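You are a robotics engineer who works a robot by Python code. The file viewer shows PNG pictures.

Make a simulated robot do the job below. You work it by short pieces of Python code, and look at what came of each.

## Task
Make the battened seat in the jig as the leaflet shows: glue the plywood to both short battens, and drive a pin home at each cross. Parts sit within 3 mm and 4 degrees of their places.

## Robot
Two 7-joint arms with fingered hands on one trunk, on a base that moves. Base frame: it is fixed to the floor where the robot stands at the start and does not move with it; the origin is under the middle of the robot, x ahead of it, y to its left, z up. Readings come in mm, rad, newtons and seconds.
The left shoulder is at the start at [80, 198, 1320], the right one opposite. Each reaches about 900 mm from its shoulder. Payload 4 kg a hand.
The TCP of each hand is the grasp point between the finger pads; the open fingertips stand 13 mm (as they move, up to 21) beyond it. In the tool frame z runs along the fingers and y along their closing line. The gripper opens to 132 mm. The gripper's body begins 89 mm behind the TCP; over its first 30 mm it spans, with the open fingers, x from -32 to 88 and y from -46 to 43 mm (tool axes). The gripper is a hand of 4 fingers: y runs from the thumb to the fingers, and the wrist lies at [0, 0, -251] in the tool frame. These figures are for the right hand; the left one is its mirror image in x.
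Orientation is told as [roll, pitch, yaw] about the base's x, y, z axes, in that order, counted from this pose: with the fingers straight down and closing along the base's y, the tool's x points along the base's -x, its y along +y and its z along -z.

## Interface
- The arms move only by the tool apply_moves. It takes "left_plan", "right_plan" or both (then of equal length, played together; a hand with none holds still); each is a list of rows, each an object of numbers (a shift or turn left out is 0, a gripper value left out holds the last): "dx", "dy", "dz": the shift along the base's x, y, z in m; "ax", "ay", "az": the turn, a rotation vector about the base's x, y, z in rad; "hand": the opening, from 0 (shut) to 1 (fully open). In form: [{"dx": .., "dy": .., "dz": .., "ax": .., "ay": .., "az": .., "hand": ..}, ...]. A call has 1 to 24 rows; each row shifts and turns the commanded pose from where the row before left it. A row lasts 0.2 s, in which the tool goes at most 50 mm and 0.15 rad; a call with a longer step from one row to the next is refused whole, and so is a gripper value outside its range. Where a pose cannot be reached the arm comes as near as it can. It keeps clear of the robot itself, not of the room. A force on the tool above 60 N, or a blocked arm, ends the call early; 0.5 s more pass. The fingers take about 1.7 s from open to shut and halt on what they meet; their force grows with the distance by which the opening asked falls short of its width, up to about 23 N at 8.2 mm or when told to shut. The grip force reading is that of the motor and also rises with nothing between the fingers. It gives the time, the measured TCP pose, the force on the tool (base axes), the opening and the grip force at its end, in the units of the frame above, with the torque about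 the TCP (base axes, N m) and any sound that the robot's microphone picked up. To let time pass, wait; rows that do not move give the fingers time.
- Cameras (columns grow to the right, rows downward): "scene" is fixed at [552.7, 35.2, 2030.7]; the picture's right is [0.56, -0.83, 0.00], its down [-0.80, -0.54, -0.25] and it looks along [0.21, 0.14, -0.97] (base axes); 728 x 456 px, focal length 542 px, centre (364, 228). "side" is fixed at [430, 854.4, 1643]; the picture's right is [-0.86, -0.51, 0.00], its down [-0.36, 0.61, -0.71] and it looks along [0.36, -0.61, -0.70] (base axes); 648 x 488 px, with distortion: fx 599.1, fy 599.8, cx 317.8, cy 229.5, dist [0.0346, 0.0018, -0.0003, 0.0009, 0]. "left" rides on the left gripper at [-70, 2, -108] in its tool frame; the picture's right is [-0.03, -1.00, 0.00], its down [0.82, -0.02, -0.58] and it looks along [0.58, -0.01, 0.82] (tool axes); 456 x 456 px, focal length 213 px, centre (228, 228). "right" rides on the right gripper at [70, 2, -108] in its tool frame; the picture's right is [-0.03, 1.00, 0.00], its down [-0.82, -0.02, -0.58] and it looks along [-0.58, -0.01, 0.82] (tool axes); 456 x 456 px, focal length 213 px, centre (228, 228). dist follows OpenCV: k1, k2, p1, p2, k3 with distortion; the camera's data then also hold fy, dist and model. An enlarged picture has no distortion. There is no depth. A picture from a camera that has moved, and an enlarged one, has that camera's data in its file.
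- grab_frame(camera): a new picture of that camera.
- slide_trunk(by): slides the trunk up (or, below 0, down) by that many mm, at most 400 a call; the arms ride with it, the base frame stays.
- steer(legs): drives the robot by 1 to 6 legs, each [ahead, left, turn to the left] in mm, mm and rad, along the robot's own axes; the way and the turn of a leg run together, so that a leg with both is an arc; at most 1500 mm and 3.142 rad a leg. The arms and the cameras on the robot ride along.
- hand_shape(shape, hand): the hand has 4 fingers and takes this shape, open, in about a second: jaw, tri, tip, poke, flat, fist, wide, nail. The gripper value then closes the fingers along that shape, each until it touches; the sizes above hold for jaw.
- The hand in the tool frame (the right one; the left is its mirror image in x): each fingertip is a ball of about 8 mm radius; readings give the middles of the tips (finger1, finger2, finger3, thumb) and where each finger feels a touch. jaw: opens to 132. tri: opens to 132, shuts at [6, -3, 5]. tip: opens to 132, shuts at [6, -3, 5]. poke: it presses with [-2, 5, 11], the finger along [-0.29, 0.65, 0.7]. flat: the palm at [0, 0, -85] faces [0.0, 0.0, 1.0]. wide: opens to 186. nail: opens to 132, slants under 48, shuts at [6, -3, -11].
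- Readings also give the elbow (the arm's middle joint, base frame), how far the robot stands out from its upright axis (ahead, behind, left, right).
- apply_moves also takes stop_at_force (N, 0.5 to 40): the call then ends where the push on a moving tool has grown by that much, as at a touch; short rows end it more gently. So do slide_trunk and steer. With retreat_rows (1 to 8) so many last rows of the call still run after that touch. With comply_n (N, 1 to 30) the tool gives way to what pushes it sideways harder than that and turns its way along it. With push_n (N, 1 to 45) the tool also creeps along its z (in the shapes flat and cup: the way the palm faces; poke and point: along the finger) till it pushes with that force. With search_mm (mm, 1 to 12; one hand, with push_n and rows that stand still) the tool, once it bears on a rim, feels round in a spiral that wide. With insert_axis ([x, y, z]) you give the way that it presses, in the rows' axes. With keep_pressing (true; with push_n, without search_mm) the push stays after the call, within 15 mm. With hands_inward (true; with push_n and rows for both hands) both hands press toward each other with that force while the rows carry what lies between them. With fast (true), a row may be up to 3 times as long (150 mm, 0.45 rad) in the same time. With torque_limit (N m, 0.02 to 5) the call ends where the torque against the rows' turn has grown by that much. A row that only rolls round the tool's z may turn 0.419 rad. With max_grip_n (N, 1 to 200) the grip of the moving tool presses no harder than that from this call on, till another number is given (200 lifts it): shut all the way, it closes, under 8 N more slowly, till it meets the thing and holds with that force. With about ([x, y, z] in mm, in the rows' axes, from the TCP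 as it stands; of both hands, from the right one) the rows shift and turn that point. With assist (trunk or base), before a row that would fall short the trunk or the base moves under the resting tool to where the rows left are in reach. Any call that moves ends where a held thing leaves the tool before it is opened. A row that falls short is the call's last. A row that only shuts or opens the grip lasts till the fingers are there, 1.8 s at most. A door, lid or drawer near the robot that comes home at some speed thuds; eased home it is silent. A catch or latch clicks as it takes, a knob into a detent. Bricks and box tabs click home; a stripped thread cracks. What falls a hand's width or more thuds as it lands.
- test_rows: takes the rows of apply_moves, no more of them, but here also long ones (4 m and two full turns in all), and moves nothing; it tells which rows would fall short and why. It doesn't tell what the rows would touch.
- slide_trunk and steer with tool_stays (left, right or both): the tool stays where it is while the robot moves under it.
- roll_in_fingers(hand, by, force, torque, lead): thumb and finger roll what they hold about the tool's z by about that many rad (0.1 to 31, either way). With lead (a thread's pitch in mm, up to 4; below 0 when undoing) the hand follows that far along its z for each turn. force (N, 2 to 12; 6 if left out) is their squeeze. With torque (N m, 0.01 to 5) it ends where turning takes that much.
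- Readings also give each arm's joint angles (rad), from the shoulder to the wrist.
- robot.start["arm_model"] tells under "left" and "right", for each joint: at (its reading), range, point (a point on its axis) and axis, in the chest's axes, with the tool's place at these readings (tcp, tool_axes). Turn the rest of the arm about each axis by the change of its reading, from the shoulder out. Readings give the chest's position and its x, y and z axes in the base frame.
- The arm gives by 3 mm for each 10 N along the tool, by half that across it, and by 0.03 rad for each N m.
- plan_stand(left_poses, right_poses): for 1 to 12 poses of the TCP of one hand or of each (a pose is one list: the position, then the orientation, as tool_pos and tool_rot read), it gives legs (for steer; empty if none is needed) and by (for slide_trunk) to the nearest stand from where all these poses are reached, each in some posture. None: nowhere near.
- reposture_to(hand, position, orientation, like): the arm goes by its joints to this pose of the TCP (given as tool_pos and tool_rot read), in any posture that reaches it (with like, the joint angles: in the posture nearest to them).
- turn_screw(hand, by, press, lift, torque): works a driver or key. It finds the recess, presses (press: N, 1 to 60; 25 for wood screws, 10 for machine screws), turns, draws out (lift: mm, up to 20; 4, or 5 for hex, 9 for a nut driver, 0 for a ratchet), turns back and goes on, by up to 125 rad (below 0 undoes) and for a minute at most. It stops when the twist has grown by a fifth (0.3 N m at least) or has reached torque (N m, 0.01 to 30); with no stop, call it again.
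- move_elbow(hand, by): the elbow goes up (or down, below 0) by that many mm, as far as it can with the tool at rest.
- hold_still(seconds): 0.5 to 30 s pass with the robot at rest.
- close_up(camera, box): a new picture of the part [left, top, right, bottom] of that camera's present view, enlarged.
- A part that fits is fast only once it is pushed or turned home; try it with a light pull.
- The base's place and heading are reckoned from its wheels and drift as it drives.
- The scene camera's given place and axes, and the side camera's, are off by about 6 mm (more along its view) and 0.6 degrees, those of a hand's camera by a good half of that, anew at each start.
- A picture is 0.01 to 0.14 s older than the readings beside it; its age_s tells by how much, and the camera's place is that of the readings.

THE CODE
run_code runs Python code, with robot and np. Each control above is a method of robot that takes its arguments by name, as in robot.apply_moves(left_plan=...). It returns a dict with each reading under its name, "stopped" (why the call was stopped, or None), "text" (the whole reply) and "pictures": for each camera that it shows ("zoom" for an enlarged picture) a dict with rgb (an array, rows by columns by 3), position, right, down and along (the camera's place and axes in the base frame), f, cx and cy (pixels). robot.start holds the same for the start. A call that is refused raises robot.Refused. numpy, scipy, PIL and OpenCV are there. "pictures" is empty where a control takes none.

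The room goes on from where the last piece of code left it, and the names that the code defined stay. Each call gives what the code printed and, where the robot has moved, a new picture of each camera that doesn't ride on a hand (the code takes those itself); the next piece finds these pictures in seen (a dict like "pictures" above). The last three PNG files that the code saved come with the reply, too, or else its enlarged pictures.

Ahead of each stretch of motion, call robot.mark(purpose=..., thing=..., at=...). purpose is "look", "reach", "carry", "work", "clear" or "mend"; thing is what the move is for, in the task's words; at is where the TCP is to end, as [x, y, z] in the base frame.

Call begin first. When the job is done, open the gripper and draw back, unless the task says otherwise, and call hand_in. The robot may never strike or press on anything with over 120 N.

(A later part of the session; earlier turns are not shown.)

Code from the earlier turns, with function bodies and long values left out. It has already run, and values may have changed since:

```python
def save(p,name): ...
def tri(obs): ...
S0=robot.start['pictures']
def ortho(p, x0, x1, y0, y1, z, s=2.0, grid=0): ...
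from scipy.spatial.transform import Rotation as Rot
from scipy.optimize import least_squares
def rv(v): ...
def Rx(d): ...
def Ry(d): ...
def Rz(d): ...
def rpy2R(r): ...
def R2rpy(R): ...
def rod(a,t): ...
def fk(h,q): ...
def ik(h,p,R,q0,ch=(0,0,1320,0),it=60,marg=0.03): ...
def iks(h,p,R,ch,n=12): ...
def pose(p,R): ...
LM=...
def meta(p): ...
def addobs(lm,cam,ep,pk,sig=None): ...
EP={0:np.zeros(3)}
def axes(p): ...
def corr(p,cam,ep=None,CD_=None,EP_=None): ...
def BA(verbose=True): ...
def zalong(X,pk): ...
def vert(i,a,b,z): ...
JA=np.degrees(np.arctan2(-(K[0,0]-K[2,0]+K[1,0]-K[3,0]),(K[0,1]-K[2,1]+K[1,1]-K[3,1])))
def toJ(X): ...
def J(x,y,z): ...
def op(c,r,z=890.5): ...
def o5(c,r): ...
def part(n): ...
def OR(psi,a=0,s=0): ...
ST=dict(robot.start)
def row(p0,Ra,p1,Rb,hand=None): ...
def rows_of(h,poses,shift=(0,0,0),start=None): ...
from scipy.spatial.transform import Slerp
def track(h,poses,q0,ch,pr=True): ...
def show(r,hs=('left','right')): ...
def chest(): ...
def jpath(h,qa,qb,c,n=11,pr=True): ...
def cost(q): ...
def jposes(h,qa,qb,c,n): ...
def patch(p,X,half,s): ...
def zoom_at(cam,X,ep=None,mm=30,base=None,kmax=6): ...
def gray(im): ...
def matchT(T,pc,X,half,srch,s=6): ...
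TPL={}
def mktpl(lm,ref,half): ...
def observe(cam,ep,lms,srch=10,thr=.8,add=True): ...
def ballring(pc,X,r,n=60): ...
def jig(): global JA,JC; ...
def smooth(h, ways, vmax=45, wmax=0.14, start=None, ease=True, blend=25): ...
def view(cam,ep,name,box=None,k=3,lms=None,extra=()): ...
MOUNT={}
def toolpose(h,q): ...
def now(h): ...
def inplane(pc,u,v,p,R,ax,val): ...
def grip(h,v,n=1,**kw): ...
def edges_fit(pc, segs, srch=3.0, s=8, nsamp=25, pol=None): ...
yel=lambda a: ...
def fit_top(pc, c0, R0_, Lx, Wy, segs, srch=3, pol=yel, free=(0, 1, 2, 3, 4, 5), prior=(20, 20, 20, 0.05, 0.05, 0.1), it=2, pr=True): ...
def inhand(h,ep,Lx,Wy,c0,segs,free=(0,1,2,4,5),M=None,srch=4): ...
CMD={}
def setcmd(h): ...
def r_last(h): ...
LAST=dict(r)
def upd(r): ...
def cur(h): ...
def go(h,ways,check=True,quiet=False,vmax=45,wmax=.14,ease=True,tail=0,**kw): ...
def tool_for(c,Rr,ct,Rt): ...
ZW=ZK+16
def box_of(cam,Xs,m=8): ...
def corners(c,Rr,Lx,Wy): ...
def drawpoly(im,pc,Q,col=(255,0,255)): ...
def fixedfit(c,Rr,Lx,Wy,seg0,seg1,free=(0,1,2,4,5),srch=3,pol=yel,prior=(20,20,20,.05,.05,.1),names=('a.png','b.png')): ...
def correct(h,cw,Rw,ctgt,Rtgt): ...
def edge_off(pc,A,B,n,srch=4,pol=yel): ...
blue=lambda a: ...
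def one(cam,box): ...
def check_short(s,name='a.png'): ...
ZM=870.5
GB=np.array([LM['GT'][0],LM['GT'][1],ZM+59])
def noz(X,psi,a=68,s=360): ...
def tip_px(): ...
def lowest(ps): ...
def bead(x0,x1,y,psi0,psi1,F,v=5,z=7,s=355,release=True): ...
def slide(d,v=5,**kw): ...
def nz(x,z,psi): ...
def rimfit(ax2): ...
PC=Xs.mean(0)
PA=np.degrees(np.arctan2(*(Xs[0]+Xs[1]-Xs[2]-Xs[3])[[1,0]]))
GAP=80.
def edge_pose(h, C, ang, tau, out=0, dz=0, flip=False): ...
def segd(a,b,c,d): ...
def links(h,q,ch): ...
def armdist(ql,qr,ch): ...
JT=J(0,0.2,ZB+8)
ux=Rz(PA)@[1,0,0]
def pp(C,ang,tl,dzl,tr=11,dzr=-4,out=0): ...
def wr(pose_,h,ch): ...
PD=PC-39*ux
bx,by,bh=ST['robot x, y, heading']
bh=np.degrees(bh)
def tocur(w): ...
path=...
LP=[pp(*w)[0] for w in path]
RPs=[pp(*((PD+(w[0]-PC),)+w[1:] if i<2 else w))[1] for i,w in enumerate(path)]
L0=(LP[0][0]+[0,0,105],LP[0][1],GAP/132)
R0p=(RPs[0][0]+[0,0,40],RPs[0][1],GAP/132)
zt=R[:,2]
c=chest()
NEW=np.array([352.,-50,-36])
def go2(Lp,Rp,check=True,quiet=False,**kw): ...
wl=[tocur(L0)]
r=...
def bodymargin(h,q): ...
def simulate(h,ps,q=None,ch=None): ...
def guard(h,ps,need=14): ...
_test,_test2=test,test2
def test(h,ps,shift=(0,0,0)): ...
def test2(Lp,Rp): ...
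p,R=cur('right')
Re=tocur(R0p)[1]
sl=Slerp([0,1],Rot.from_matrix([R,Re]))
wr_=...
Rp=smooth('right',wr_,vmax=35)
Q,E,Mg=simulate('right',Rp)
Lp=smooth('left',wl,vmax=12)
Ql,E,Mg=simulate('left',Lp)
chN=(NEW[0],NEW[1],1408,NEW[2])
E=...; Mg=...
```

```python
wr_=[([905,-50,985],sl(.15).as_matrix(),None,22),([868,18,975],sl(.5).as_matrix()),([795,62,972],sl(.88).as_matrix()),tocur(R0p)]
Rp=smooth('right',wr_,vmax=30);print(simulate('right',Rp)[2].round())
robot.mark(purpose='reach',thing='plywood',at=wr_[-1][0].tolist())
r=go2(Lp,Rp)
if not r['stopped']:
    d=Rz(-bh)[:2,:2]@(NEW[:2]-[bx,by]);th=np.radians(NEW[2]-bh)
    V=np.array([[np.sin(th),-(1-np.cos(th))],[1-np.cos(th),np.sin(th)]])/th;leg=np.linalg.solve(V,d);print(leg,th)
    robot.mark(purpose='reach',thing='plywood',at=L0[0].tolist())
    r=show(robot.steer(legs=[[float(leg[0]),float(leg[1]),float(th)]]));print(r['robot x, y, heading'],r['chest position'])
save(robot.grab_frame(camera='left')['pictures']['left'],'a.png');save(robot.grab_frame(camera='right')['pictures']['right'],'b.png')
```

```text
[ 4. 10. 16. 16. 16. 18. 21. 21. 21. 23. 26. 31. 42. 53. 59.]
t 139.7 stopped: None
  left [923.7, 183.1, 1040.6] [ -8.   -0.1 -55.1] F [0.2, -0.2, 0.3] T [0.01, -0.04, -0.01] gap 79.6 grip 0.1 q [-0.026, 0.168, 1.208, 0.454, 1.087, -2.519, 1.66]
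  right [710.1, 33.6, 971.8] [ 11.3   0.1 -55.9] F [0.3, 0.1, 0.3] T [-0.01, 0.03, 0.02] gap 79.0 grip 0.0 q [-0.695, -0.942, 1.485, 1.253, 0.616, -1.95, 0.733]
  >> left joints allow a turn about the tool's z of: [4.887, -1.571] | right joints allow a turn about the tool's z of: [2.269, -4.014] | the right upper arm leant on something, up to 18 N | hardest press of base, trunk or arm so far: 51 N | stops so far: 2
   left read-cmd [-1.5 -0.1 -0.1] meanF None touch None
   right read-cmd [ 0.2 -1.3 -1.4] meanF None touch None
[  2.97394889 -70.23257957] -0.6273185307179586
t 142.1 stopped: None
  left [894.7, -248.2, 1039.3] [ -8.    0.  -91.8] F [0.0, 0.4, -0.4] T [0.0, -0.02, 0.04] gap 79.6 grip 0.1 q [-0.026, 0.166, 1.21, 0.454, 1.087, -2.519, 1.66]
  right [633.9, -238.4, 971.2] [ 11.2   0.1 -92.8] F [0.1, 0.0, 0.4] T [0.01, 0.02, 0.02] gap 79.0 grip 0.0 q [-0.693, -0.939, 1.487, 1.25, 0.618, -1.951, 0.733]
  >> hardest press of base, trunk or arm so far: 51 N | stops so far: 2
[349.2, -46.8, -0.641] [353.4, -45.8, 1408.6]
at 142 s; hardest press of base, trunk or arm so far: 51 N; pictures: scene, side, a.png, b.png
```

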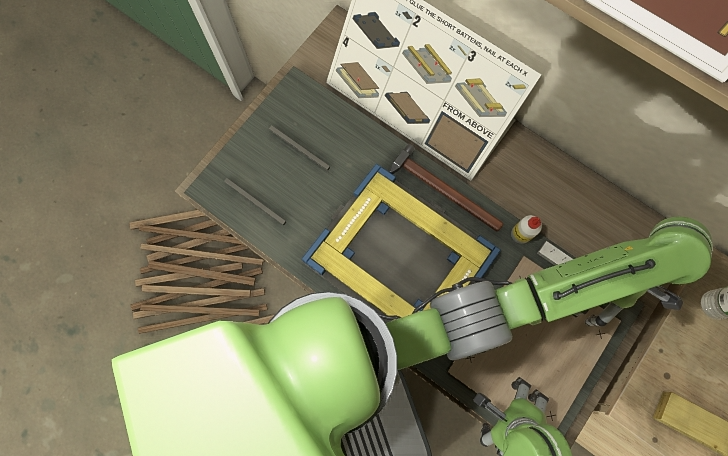

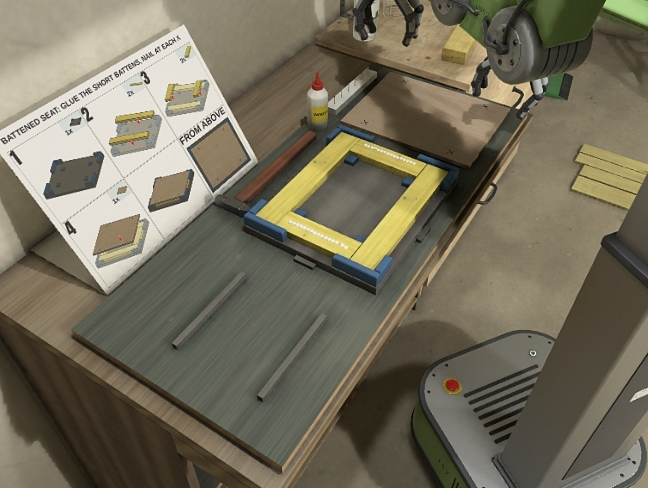

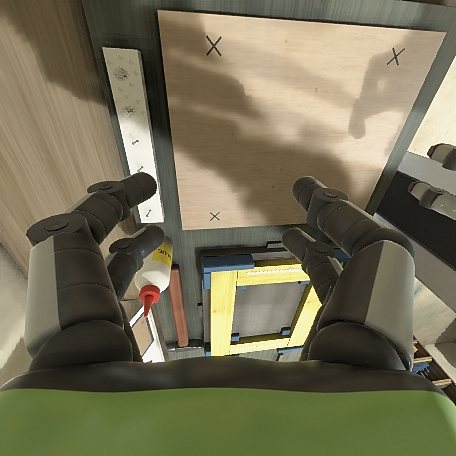

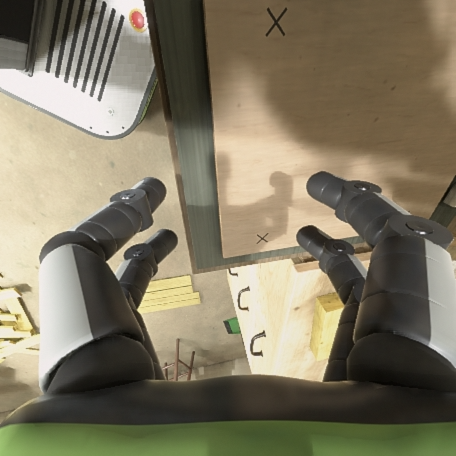

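```python
CE=2;EP[2]=np.zeros(3)
def DR():
    e=EP[CE];Z=rv([0,0,e[2]]);c=np.array([800,100,0.]);return Z,c-Z@c+[e[0],e[1],0]
def r2w(p,R): Z,t=DR();return Z@np.array(p,float)+t,Z@R
def w2r(p): Z,t=DR();return (Z.T@(np.array(p,float)-t)).tolist()
def r_last(h): return r2w(LAST[h+'_tool_pos'],rpy2R(LAST[h+'_tool_rot']))
def toolpose(h,q):
    R=axes(q)@MOUNT[h][1].T;return r2w(np.array(q['position'])-R@MOUNT[h][0],R)
def chest():
    Z,t=DR();return tuple(Z@np.array(ST['chest position'])+t)+(np.degrees(ST['robot x, y, heading'][2]+EP[CE][2]),)
def row(p0,Ra,p1,Rb,hand=None):
    Z,_=DR();d=Z.T@(np.array(p1,float)-p0)/1000;a=Z.T@Rot.from_matrix(Rb@Ra.T).as_rotvec()
    r=dict(dx=d[0],dy=d[1],dz=d[2],ax=a[0],ay=a[1],az=a[2]);r={k:float(v) for k,v in r.items()}
    if hand is not None: r['hand']=float(hand)
    return r
def mark(purpose,thing,at): robot.mark(purpose=purpose,thing=thing,at=w2r(at))
def register(pairs,srch=16):
    A=[];B=[]
    for cam,lms in pairs:
        base=robot.grab_frame(camera=cam)['pictures'][cam]
        for lm in lms:
            T,half=TPL[lm];z=zoom_at(cam,LM[lm],CE,mm=half+srch+8,base=base)
            if z is None: continue
            X,s=matchT(T,corr(z,cam,CE),LM[lm],half,srch)
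            if X is None or s<.75: print(cam,lm,'no match %.2f'%s);continue
            print(cam,lm,'%.2f'%s,(X-LM[lm]).round(1));A.append(X[:2]);B.append(LM[lm][:2])
    A,B=np.array(A),np.array(B);c=np.array([800,100.])
    def f(x):
        Z=rv([0,0,x[2]])[:2,:2];return np.r_[((A-c)@Z.T+c+x[:2]-B).ravel(),x[2]/.01]
    s=least_squares(f,np.zeros(3));EP[CE]=EP[CE]+s.x;print('drift',EP[CE][:2].round(1),np.degrees(EP[CE][2]).round(2),'res',s.fun.round(1))
register([('left',['X1','X2','X4']),('right',['X3','X4'])])
setcmd('left');setcmd('right');print(cur('left')[0],cur('right')[0])
save(robot.grab_frame(camera='right')['pictures']['right'],'b.png')
```

```text
left X1 0.98 [-0.9 -1.4  0. ]
left X2 no match 0.67
left X4 0.93 [-3.9  0.2  0. ]
right X3 0.98 [ 0.2 -3.4  0. ]
right X4 0.96 [-2.5 -3.9  0. ]
drift [0.  2.5] 0.29 res [ 0.4  1.5 -1.6  2.   1.4 -1.5 -0.2 -2.1  0.5]
[ 896.44718006 -243.86840125 1039.01745124] [ 635.52767726 -237.11453701  972.01250753]
at 142 s; hardest press of base, trunk or arm so far: 51 N; pictures: b.png
```

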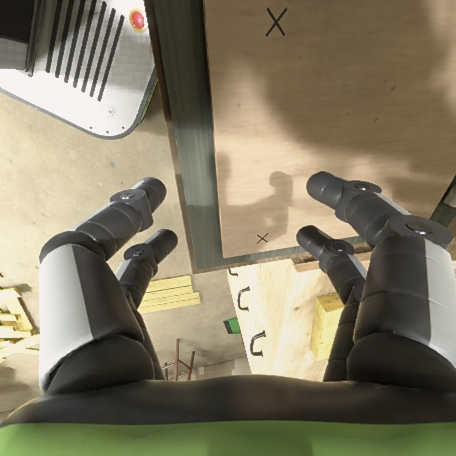

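```python
Lw=edge_pose('left',PC,PA,8,1.7,1);Rw_=edge_pose('right',PD,PA,11,0,-4)
mark('reach','plywood',Lw[0])
Lp=smooth('left',[(Lw[0]+[0,0,50],Lw[1]),(Lw[0]+[0,0,22],Lw[1],None,25)],vmax=35);Rp=smooth('right',[(Rw_[0]+[0,0,18],Rw_[1])],vmax=16)
r=go2(Lp+[Lp[-1]],Rp)
wood=lambda a:a[...,0]-0.6*a[...,1]-0.2*a[...,2]
uy=Rz(PA)@[0,1,0]
Z=one('left',[60,0,330,270]);pc=corr(Z,'left',CE);pl,Rl=toolpose('left',Z)
print('left: ply edge',edge_off(pc,PC+149.7*ux-85*uy,PC+149.7*ux-55*uy,ux,srch=6,pol=wood),'tool-cmd',(pl-cur('left')[0]).round(1))
save(ortho(pc,900,1000,-330,-190,PC[2],7,10),'a.png')
Z=one('right',[120,0,390,270]);pc=corr(Z,'right',CE);pr_,Rr_=toolpose('right',Z)
print('right: ply edge',edge_off(pc,PC-149.7*ux+85*uy,PC-149.7*ux+55*uy,-ux,srch=6,pol=wood),'tool-cmd',(pr_-cur('right')[0]).round(1))
save(ortho(pc,570,670,-280,-140,ZM,7,10),'b.png')
for h,(p_,R_) in(('left',(pl,Rl)),('right',(pr_,Rr_))): print([(p_+R_@np.array(t)).round(1) for t in ST[h+'_fingertips']])
```

```text
t 144.0 stopped: None
  left [897.4, -245.4, 914.9] [ -7.8  -0.1 -92. ] F [-0.3, -0.4, -0.4] T [-0.03, -0.01, -0.04] gap 79.6 grip 0.1 q [-0.016, 0.222, 0.803, 0.588, 0.817, -2.131, 1.367]
  right [636.7, -237.1, 906.3] [ 11.2   0.3 -91.8] F [0.2, -0.3, -0.3] T [0.0, -0.01, 0.0] gap 79.0 grip 0.1 q [-0.698, -0.822, 1.285, 1.204, 0.536, -1.775, 0.639]
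  >> left joints allow a turn about the tool's z of: [4.538, -1.745] | right joints allow a turn about the tool's z of: [2.443, -3.665] | hardest press of base, trunk or arm so far: 51 N | stops so far: 2
   left read-cmd [-1.3 -1.7  2.2] meanF None touch None
   right read-cmd [ 1.  -1.1  0.1] meanF None touch None
left: ply edge (1.19, 0.28, 0.04) tool-cmd [0.8 0.9 0.6]
right: ply edge (1.19, 0.57, 0.05) tool-cmd [-0.9 -0.7  1.3]
[array([ 948. , -259.2,  901.4]), array([ 948.6, -223.4,  901.5]), array([ 854.3, -220.4,  914.8]), array([ 852.2, -257.4,  914.9])]
[array([ 684.2, -218.3,  911.7]), array([ 684.2, -255.1,  910.7]), array([ 589.5, -251.8,  893.3]), array([ 590.4, -216.1,  892.9])]
at 144 s; hardest press of base, trunk or arm so far: 51 N; pictures: scene, side, a.png, b.png
```

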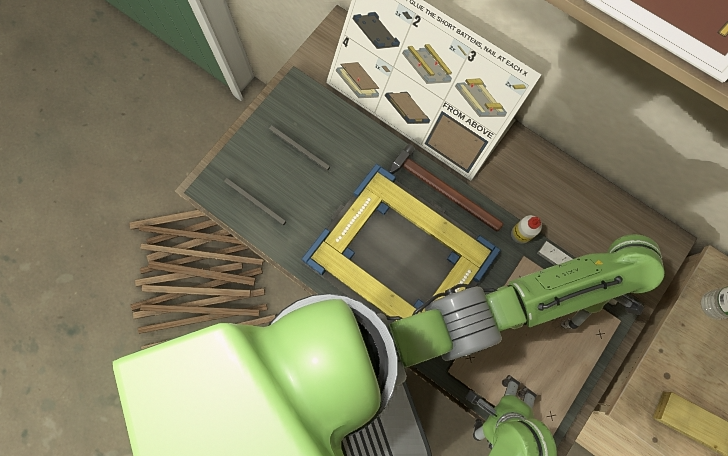

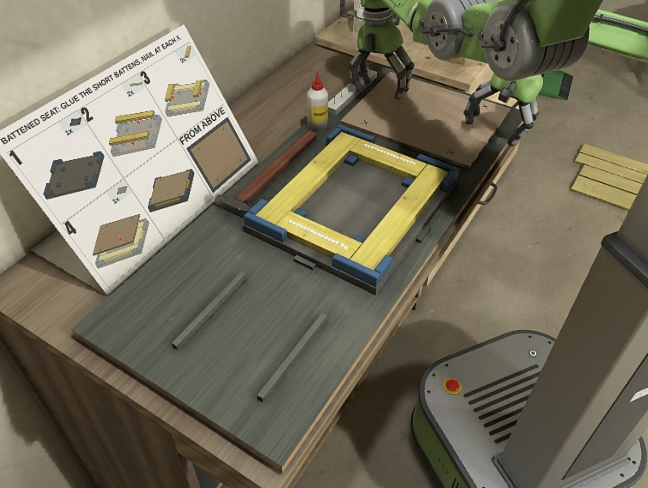

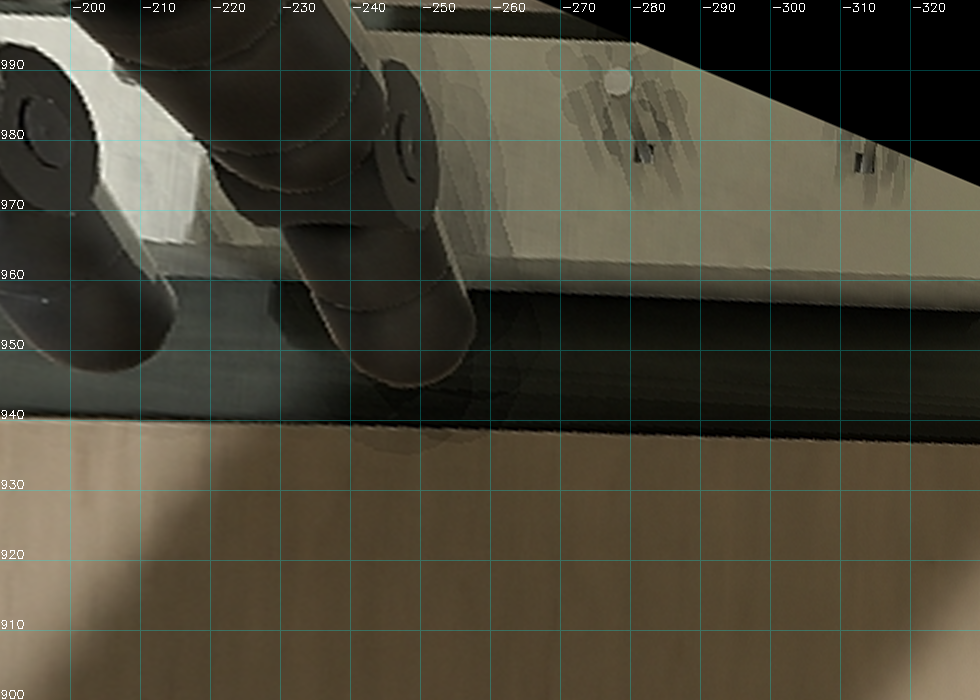

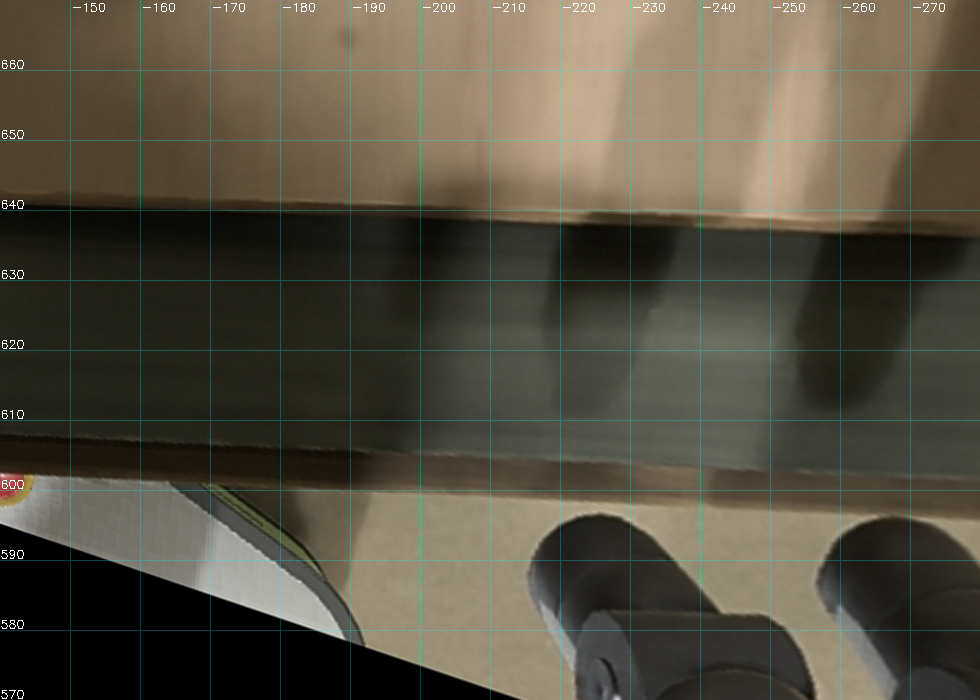

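```python
pl,Rl=cur('left');pr_,Rr_=cur('right')
Lp=[(pl-[0,0,z],Rl) for z in(4,8,12,15,18,20,21.5,23,24.5,26,27.5)];Rp=[(pr_-[0,0,z],Rr_) for z in(4,8,12,16,18,18.5)]
r=go2(Lp,Rp,stop_at_force=3)
print(cur('left')[0],Lw[0],cur('right')[0],Rw_[0],r['left_fingertips'])
save(one('left',[30,60,270,300]),'a.png');save(one('side',[330,50,450,140]),'b.png')
```

```text
t 146.7 stopped: stopped in row 11 (left hand): the force on the tool changed by as much as was asked; the commanded pose now lies on the row's line, as far along as the tool got
  left [897.8, -244.2, 890.6] [ -7.9  -0.1 -91.9] F [-0.6, 0.7, 1.2] T [-0.01, -0.11, -0.01] gap 79.6 grip 0.2 q [-0.016, 0.244, 0.731, 0.579, 0.77, -2.047, 1.316]
  right [634.6, -236.9, 887.8] [ 11.1   0.3 -91.8] F [-0.5, 0.5, 0.4] T [0.02, 0.02, -0.03] gap 79.0 grip 0.0 q [-0.7, -0.798, 1.241, 1.182, 0.511, -1.719, 0.616]
  >> left joints allow a turn about the tool's z of: [4.363, -1.745] | right joints allow a turn about the tool's z of: [2.443, -3.665] | hardest press of base, trunk or arm so far: 51 N | stops so far: 2 | stopped in row 11 (left hand): the force on the tool changed by as much as was asked; the commanded pose now lies on the row's line, as far along as the tool got
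   left read-cmd [-0.1 -0.2  0.5] meanF None touch [[-17.3, 51.5, 11.1], None, None, None]
   right read-cmd [ 0.5  0.6 -0.7] meanF None touch None
[ 899.72600238 -241.08389767  890.08992161] [ 900.437832   -240.71330896  890.74860624] [ 635.82969988 -235.83424571  888.49055856] [ 637.41651252 -234.32293532  888.18392474] [[-18.0, 48.5, 5.3], [17.8, 48.0, 5.2], [18.0, -47.2, 5.0], [-19.0, -48.3, 5.2]]
at 147 s; hardest press of base, trunk or arm so far: 51 N; pictures: scene, side, a.png, b.png
```

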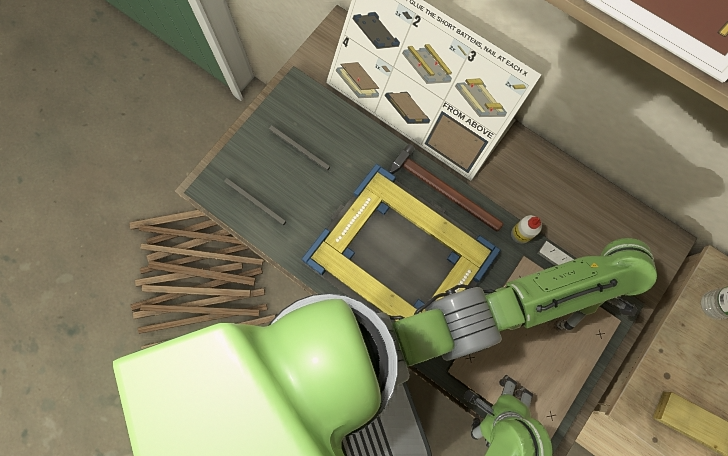

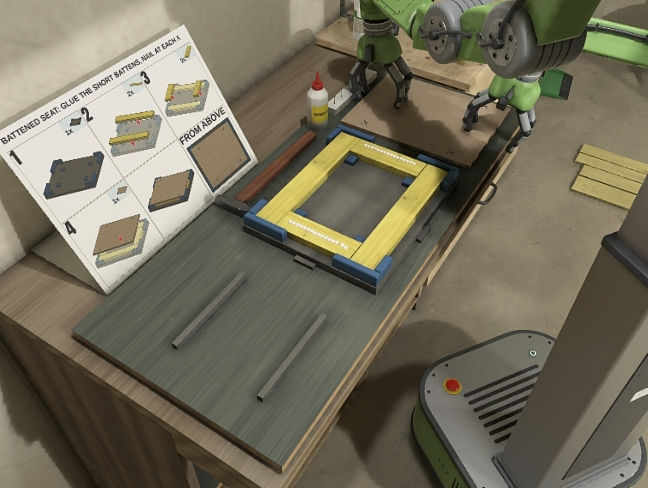

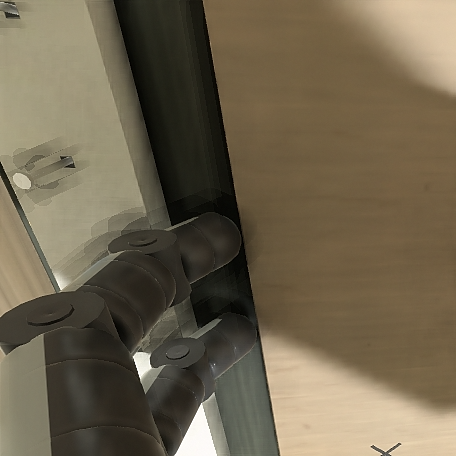

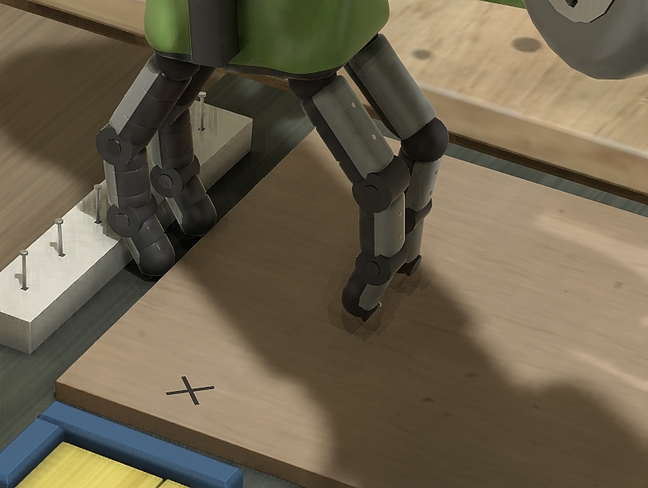

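```python
pl,Rl=cur('left');pr_,Rr_=cur('right')
mark('work','plywood',pl-55*ux)
Lp=[(pl-d*ux-[0,0,0.4],Rl) for d in(3,7,13,20,27,34,40,44,47,49,49,49)]
r=go2(Lp,[(pr_,Rr_)])
print(r['left_fingertips'],r['right_fingertips'])
save(one('left',[30,60,270,300]),'a.png');save(one('right',[40,60,280,300]),'b.png');save(one('side',[335,55,545,180]),'c.png')
```

```text
t 149.3 stopped: None
  left [850.5, -242.6, 890.6] [ -7.7  -0.1 -92. ] F [5.8, 0.2, -0.5] T [-0.01, -0.08, 0.02] gap 81.2 grip 0.1 q [-0.077, 0.03, 0.892, 0.681, 0.806, -2.105, 1.412]
  right [632.7, -237.2, 887.7] [ 10.8   0.2 -91.7] F [-3.9, -0.5, 0.7] T [-0.01, 0.09, 0.02] gap 81.1 grip 0.1 q [-0.7, -0.799, 1.243, 1.182, 0.513, -1.724, 0.618]
  >> left joints allow a turn about the tool's z of: [4.538, -1.745] | right joints allow a turn about the tool's z of: [2.443, -3.665] | hardest press of base, trunk or arm so far: 51 N | stops so far: 2
   left read-cmd [1.5 0.  0.9] meanF [5.12, -0.6, 0.68] touch [[-18.0, 44.4, 6.6], [18.0, 43.2, 6.7], None, None]
   right read-cmd [-1.4  0.2 -0.8] meanF [-3.23, 0.15, 0.52] touch [None, None, [-16.9, -42.6, 5.6], [19.3, -43.5, 5.5]]
[[-17.4, 49.4, 5.2], [17.3, 50.3, 5.0], [18.0, -47.2, 5.0], [-19.0, -48.3, 5.2]] [[18.0, 47.1, 5.1], [-18.8, 47.9, 6.1], [-17.9, -49.9, 4.8], [18.9, -50.3, 4.9]]
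at 149 s; hardest press of base, trunk or arm so far: 51 N; pictures: scene, side, a.png, b.png, c.png
```

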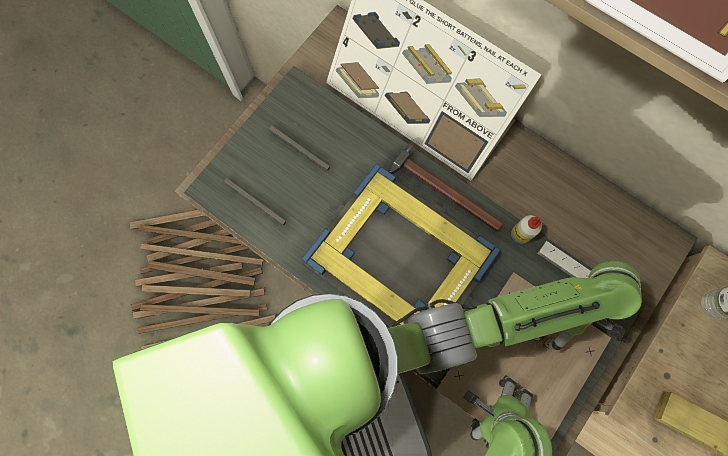

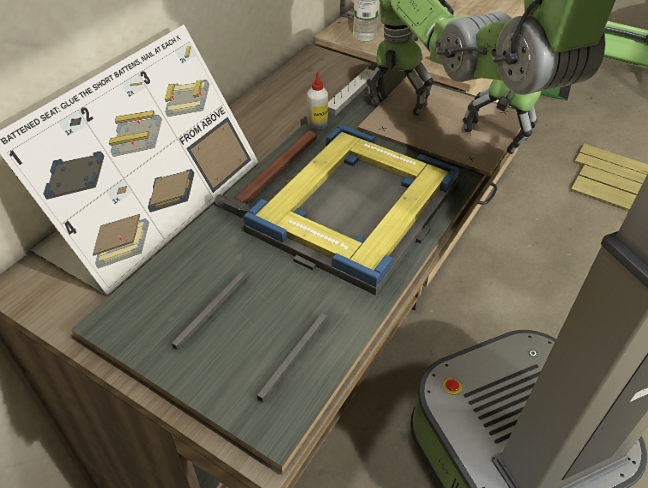

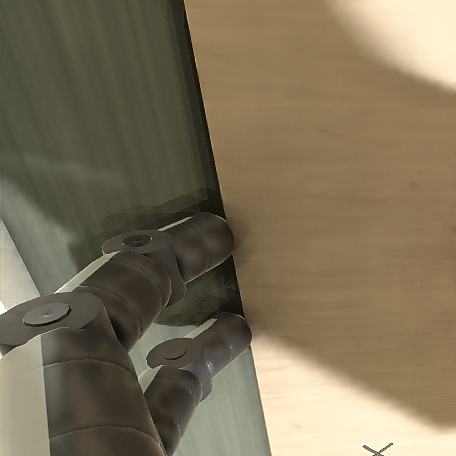

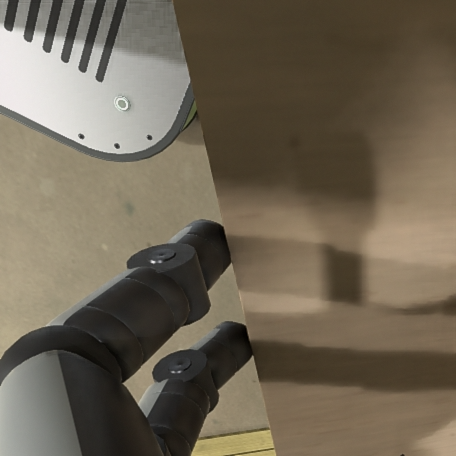

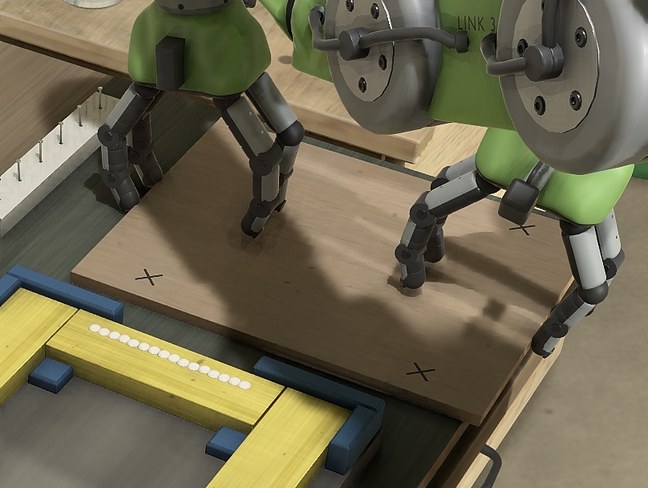

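```python
pl,Rl=cur('left');pr_,Rr_=cur('right')
Lp=[(pl-d*ux,Rl) for d in(2,4,6,6,6,6)];Rp=[(pr_+d*ux,Rr_) for d in(2,4,6,6,6,6)]
r=go2(Lp,Rp)
print(r['left_fingertips'],r['right_fingertips'])
save(one('side',[335,55,545,180]),'c.png')
```

```text
t 151.0 stopped: None
  left [845.8, -243.2, 892.1] [ -7.4  -0.1 -91.7] F [14.7, -0.6, -0.8] T [0.0, -0.18, -0.03] gap 82.9 grip 0.1 q [-0.082, 0.009, 0.908, 0.691, 0.805, -2.107, 1.421]
  right [635.9, -236.7, 886.2] [ 10.1   0.1 -91.7] F [-13.2, 0.8, 2.4] T [0.0, 0.27, -0.03] gap 75.2 grip 2.8 q [-0.7, -0.778, 1.243, 1.159, 0.52, -1.74, 0.621]
  >> left joints allow a turn about the tool's z of: [4.538, -1.745] | right joints allow a turn about the tool's z of: [2.443, -3.665] | hardest press of base, trunk or arm so far: 51 N | stops so far: 2
   left read-cmd [ 2.8 -0.8  2.4] meanF [12.79, -0.33, -0.47] touch [[-17.6, 46.2, 7.2], [18.5, 45.9, 6.3], None, None]
   right read-cmd [-4.2  0.9 -2.3] meanF [-12.2, 0.56, 2.64] touch [None, None, [-18.0, -46.4, 5.7], [17.3, -46.0, 6.5]]
[[-17.7, 50.8, 4.4], [18.0, 50.5, 5.3], [18.0, -47.2, 5.0], [-18.3, -47.7, 4.4]] [[18.7, 37.7, 5.4], [-18.3, 39.4, 5.3], [-18.1, -51.0, 5.3], [17.5, -50.5, 5.3]]
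at 151 s; hardest press of base, trunk or arm so far: 51 N; pictures: scene, side, c.png
```

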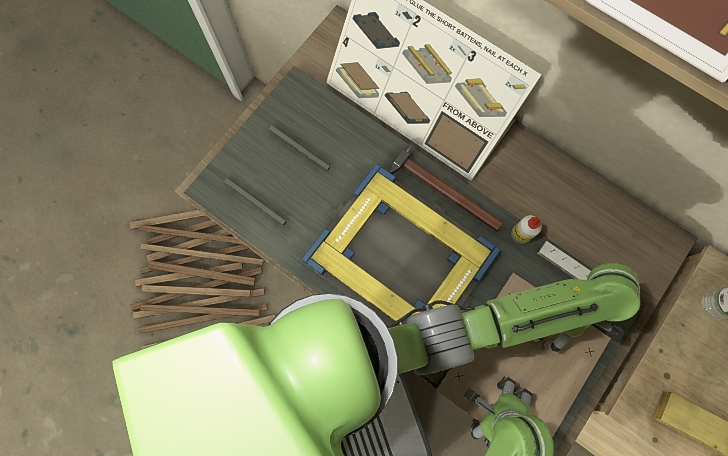

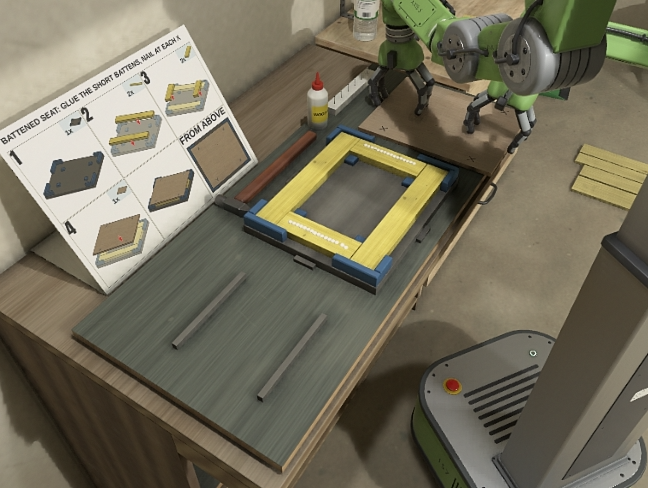

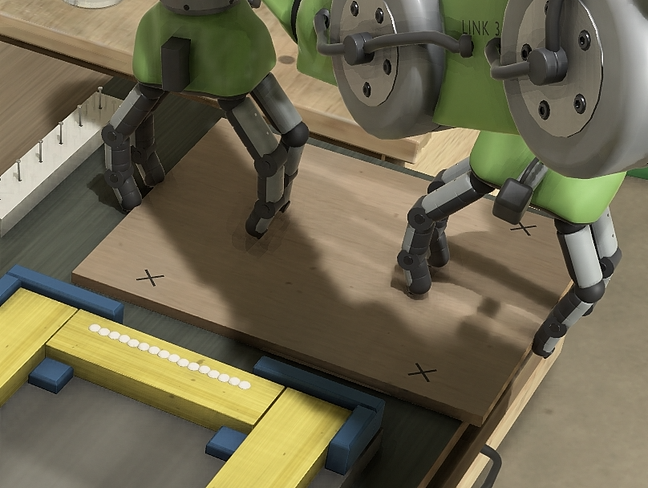

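```python
PG=PC-42.5*ux   # plywood top centre now (about)
G0={h:cur(h) for h in('left','right')};SIDE={'left':1,'right':-1}
def held(C,ang,roll=(25,7),sq=0,tilt=np.eye(3)):
    out=[]
    for h,ro in zip(('left','right'),roll):
        p,R=G0[h];s=SIDE[h];B=p+R@[0,s*50.5,5];D=rv(s*uy*np.radians(ro))
        B2=B-[0,0,4.8*np.radians(ro)]-s*sq*ux;p2=B2+D@(p-B);R2=D@R;T=tilt@Rz(ang-PA)
        out.append((np.array(C)+T@(p2-PG),T@R2))
    return out
print(np.degrees(R2rpy(held(PG,PA)[0][1])),np.degrees(R2rpy(held(PG,PA)[1][1])))
seq=[held(PG+[0,0,z],PA,(25*k,7*k)) for z,k in((1,.15),(3,.35),(6,.55),(10,.75),(15,.92),(19,1),(20,1),(20,1),(20,1))]
mark('carry','plywood',held(JT,JA+90)[0][0])
r=go2([w[0] for w in seq],[w[1] for w in seq])
print(r['left_fingertips'],r['right_fingertips'])
save(one('side',[335,50,545,175]),'c.png');save(one('left',[0,40,280,320]),'a.png')
```

```text
[-32.96874632  -0.13746461 -91.54459904] [ 17.98587711   0.20530093 -91.50970241]
t 153.3 stopped: None
  left [855.8, -243.8, 928.3] [-32.1  -0.1 -91.5] F [12.3, -1.3, -1.7] T [-0.02, -0.31, 0.0] gap 78.8 grip 0.1 q [0.047, 0.557, 0.616, 0.227, 1.203, -2.384, 1.487]
  right [633.3, -237.0, 910.7] [ 17.2   0.3 -91.5] F [-12.7, 0.4, -2.3] T [0.02, 0.17, 0.07] gap 79.0 grip 5.0 q [-0.707, -0.937, 1.285, 1.312, 0.461, -1.621, 0.578]
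  >> left joints allow a turn about the tool's z of: [4.887, -1.571] | right joints allow a turn about the tool's z of: [2.443, -3.665] | hardest press of base, trunk or arm so far: 51 N | stops so far: 2
   left read-cmd [ 3.2 -1.1  1. ] meanF [11.33, -0.3, -1.07] touch [[-18.3, 42.8, 8.6], [18.4, 43.3, 8.1], None, None]
   right read-cmd [-4.6  0.5 -3. ] meanF [-10.88, 0.44, -2.25] touch [None, None, [-18.1, -48.9, 6.2], [18.1, -48.7, 5.3]]
[[-18.1, 46.8, 5.9], [18.0, 47.2, 4.9], [18.0, -47.2, 5.0], [-18.9, -48.0, 5.8]] [[18.2, 38.8, 5.4], [-18.0, 40.5, 4.3], [-17.9, -54.4, 5.0], [18.7, -54.2, 4.7]]
at 153 s; hardest press of base, trunk or arm so far: 51 N; pictures: scene, side, c.png, a.png
```

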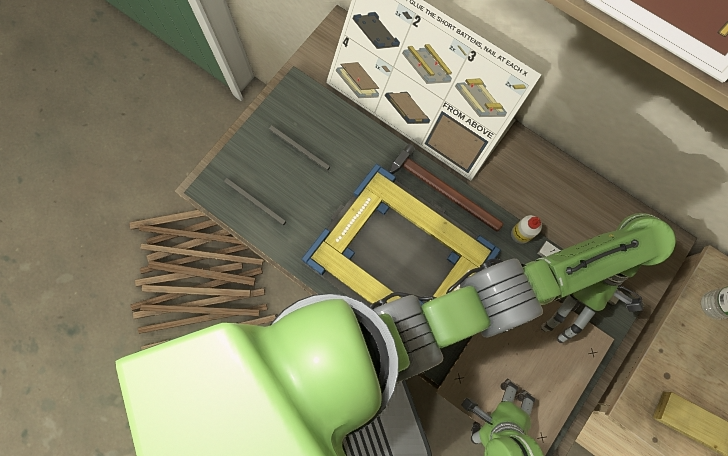

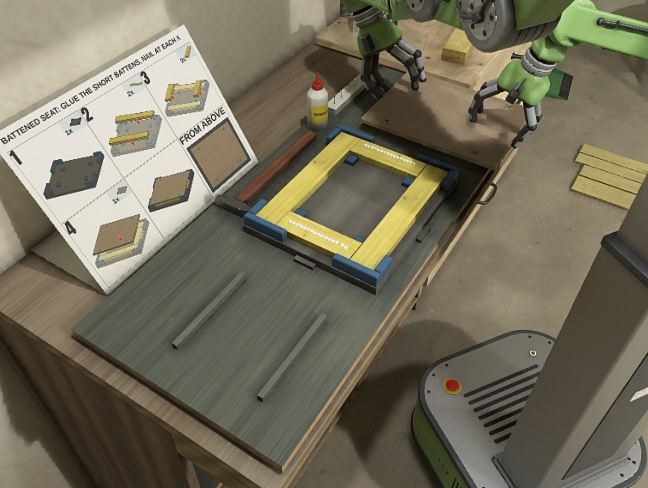

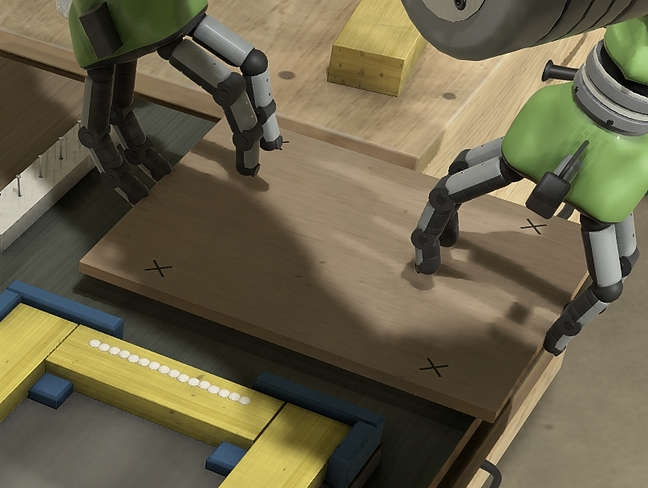

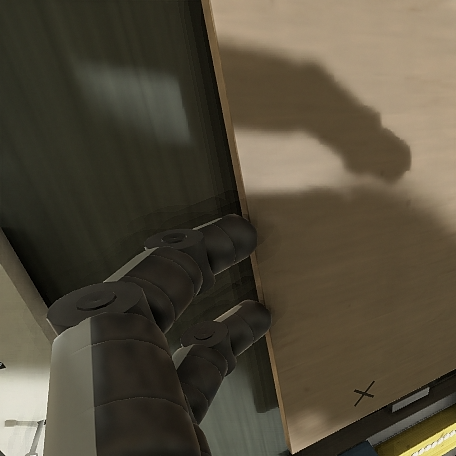

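```python
from scipy.interpolate import CubicSpline
TL=rv(uy*np.radians(0.8))
def heldT(C,ang,k=1,sq=1.0):
    T=Rz(ang-PA)@rv(uy*np.radians(0.8*k))@Rz(ang-PA).T;return held(C,ang,(25,7),sq,T)
HZ=ZW+8+12
key=np.array([[*(PG+[0,0,20]),PA],[*(PG+[0,8,58]),PA+2],[*(PG+[10,120,66]),PA+32],[*(PG+[26,235,64]),PA+63],[JT[0],JT[1]-6,HZ+8,JA+88.5],[JT[0],JT[1],HZ,JA+90]])
ts=[0,2.5,9,15,20.5,23]
from scipy.interpolate import PchipInterpolator
sp=PchipInterpolator(ts,key)
seq=[heldT(sp(t)[:3],sp(t)[3],min(1,t/3),min(1.2,t*.6)) for t in range(1,24)]
Lp,Rp=[w[0] for w in seq],[w[1] for w in seq]
print(max(np.linalg.norm([r_['dx'],r_['dy'],r_['dz']]) for r_ in rows_of('left',Lp)),max(np.linalg.norm([r_['ax'],r_['ay'],r_['az']]) for r_ in rows_of('left',Lp)))
print(min(np.linalg.norm(corners(sp(t)[:3],Rz(sp(t)[3]),299.4,239.6)[:,:2]-GB[:2],axis=1).min() for t in np.linspace(0,23,100)))
r=go2(Lp+[Lp[-1]],Rp+[Rp[-1]])
print(r['left_fingertips'],r['right_fingertips'])
save(one('side',[200,100,480,310]),'c.png');save(robot.grab_frame(camera='left')['pictures']['left'],'a.png');save(robot.grab_frame(camera='right')['pictures']['right'],'b.png')
```

```text
0.03138148021015666 0.09912707220552887
30.98015240072779
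t 158.8 stopped: None
  left [792.3, 209.2, 961.4] [-32.9   0.   -2.7] F [0.8, 12.7, -1.4] T [0.35, 0.01, 0.0] gap 79.8 grip 0.0 q [1.456, -0.522, 1.592, 0.497, 1.497, -2.639, 1.89]
  right [784.2, -12.4, 946.2] [16.6  0.5 -2.7] F [-0.3, -12.4, -3.1] T [-0.18, 0.0, 0.04] gap 79.3 grip 1.2 q [-0.974, 0.243, 0.881, 0.52, 0.867, -1.869, -0.59]
  >> left joints allow a turn about the tool's z of: [5.061, -1.222] | right joints allow a turn about the tool's z of: [3.665, -2.443] | hardest press of base, trunk or arm so far: 51 N | stops so far: 2
   left read-cmd [0.6 4.5 1.9] meanF None touch [[-17.9, 43.4, 7.5], [18.5, 43.1, 8.1], None, None]
   right read-cmd [ 0.7 -4.7 -2.7] meanF None touch [None, None, [-17.9, -51.1, 5.9], [17.9, -50.2, 6.3]]
[[-17.9, 47.8, 4.4], [18.0, 47.3, 5.0], [18.0, -47.2, 5.0], [-18.9, -48.0, 5.8]] [[18.2, 41.4, 5.4], [-18.8, 43.3, 4.9], [-17.7, -55.8, 4.3], [17.6, -55.9, 4.5]]
at 159 s; hardest press of base, trunk or arm so far: 51 N; pictures: scene, side, c.png, a.png, b.png
```

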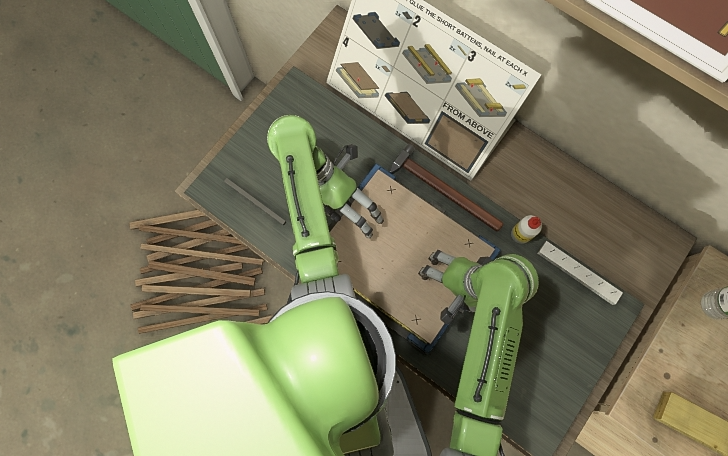

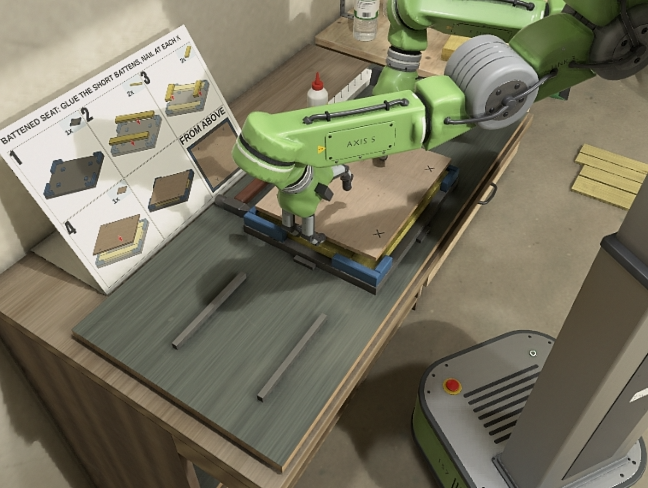

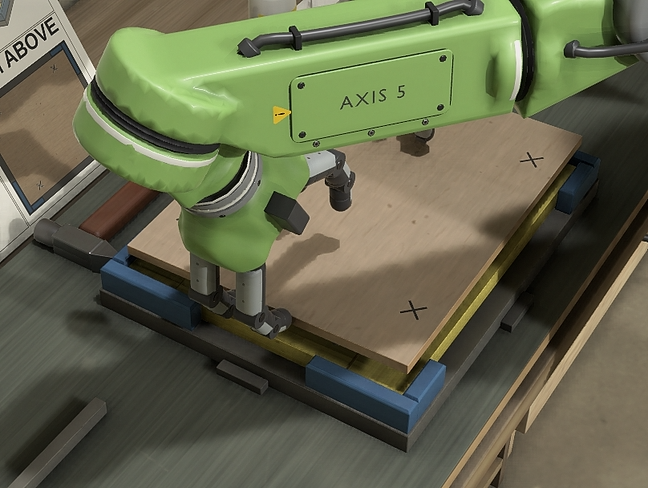

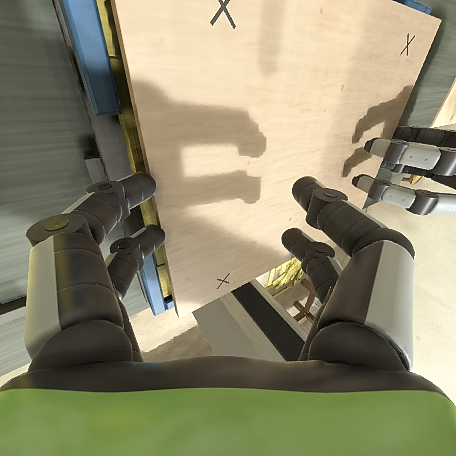

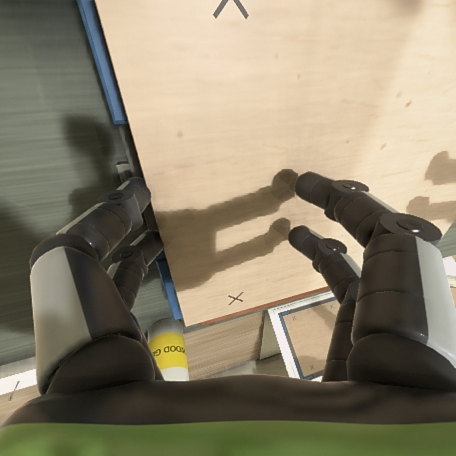

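```python
XL={'FL':[97.5,100,0],'FR':[97.5,-100,0],'NL':[-97.5,100,0],'NR':[-97.5,-100,0]}
TX=TPL['X1'][0]
def ply_pose(c0,Rr,views=(('scene',('FL','FR','NR')),('side',('NL','NR'))),srch=12):
    data=[]
    for cam,ls in views:
        for l in ls:
            X0=c0+Rr@XL[l];z=zoom_at(cam,X0,None,mm=30,base=S0[cam]);pc=corr(z,cam);X,s=matchT(TX,pc,X0,10,srch)
            if X is None or s<.7: print(cam,l,'no match %.2f'%s);continue
            d=X-pc['position'];data.append((pc['position'],d/np.linalg.norm(d),np.array(XL[l])))
    def f(x):
        RR=Rr@rv(x[3:]);return np.r_[np.concatenate([np.cross(c0+x[:3]+RR@v-o,d) for o,d,v in data])/.15,x/[20,20,10,.02,.02,.05]]
    s=least_squares(f,np.zeros(6));c,RR=c0+s.x[:3],Rr@rv(s.x[3:])
    print('ply in jig',toJ(c).round(2),np.degrees(Rot.from_matrix(Rz(JA).T@RR).as_rotvec()).round(2),'res',(np.abs(s.fun[:-6]).max()*.15).round(2));return c,RR
cP,RP_=ply_pose(J(0,0,HZ),Rz(JA))
```

```text
ply in jig [  0.5   -3.12 930.69] [0.2  1.35 0.53] res 0.05
at 159 s; hardest press of base, trunk or arm so far: 51 N; pictures: 684_zoom.png, 685_zoom.png, 686_zoom.png
```

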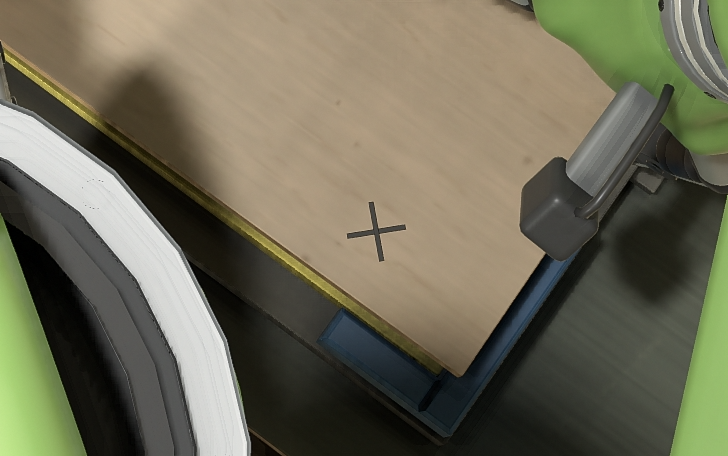

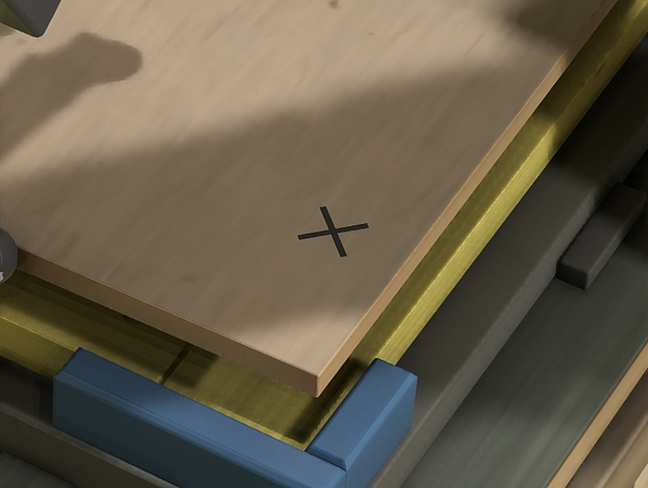

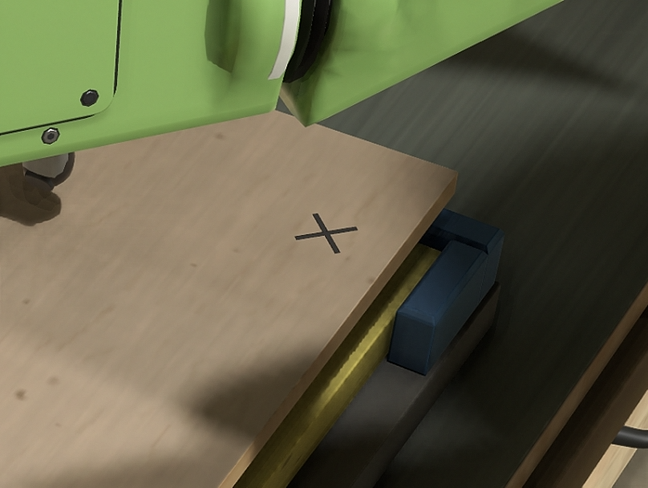

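```python
def move_ply(c,Rr,ct_,Rt_,fr,dz=None,**kw):
    D=Rot.from_matrix(Rt_@Rr.T).as_rotvec();out={}
    for h in('left','right'):
        p,R=cur(h);out[h]=[]
        for i,k in enumerate(fr):
            Dk=rv(D*k);cc=c+(np.array(ct_)-c)*k
            if dz is not None: cc[2]=c[2]+dz[i]
            out[h].append((cc+Dk@(p-c),Dk@R))
    return go2(out['left'],out['right'],**kw)
dz=ZW+8+2-cP[2]
r=move_ply(cP,RP_,J(0.1,0.2,0),Rz(JA),[.4,.8,1,1,1],dz=[dz*.15,dz*.45,dz*.8,dz,dz],check=False)
cP,RP_=ply_pose(J(0.1,0.2,ZW+10),Rz(JA),srch=6)
save(one('side',[235,195,400,300]),'c.png')
```

```text
t 160.3 stopped: None
  left [791.7, 211.4, 950.5] [-33.   -1.   -2.9] F [0.9, 12.6, -2.1] T [0.33, -0.03, 0.0] gap 79.9 grip 0.1 q [1.47, -0.51, 1.539, 0.529, 1.477, -2.611, 1.843]
  right [782.4, -8.2, 938.4] [16.4 -0.7 -3.1] F [-0.9, -12.5, -1.9] T [-0.15, 0.0, 0.06] gap 83.0 grip 5.9 q [-0.988, 0.216, 0.873, 0.546, 0.833, -1.824, -0.599]
  >> left joints allow a turn about the tool's z of: [5.061, -1.222] | right joints allow a turn about the tool's z of: [3.665, -2.443] | hardest press of base, trunk or arm so far: 51 N | stops so far: 2
   left read-cmd [-0.1  3.3  0.2] meanF None touch [[-18.7, 42.7, 7.5], [18.4, 43.2, 8.3], None, None]
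   right read-cmd [ 0.5 -4.  -2. ] meanF None touch [None, None, [-17.7, -51.9, 7.5], [18.0, -52.4, 7.1]]
ply in jig [ -0.24  -0.39 920.78] [ 0.18 -0.03  0.16] res 0.05
at 160 s; hardest press of base, trunk or arm so far: 51 N; pictures: scene, side, c.png
```

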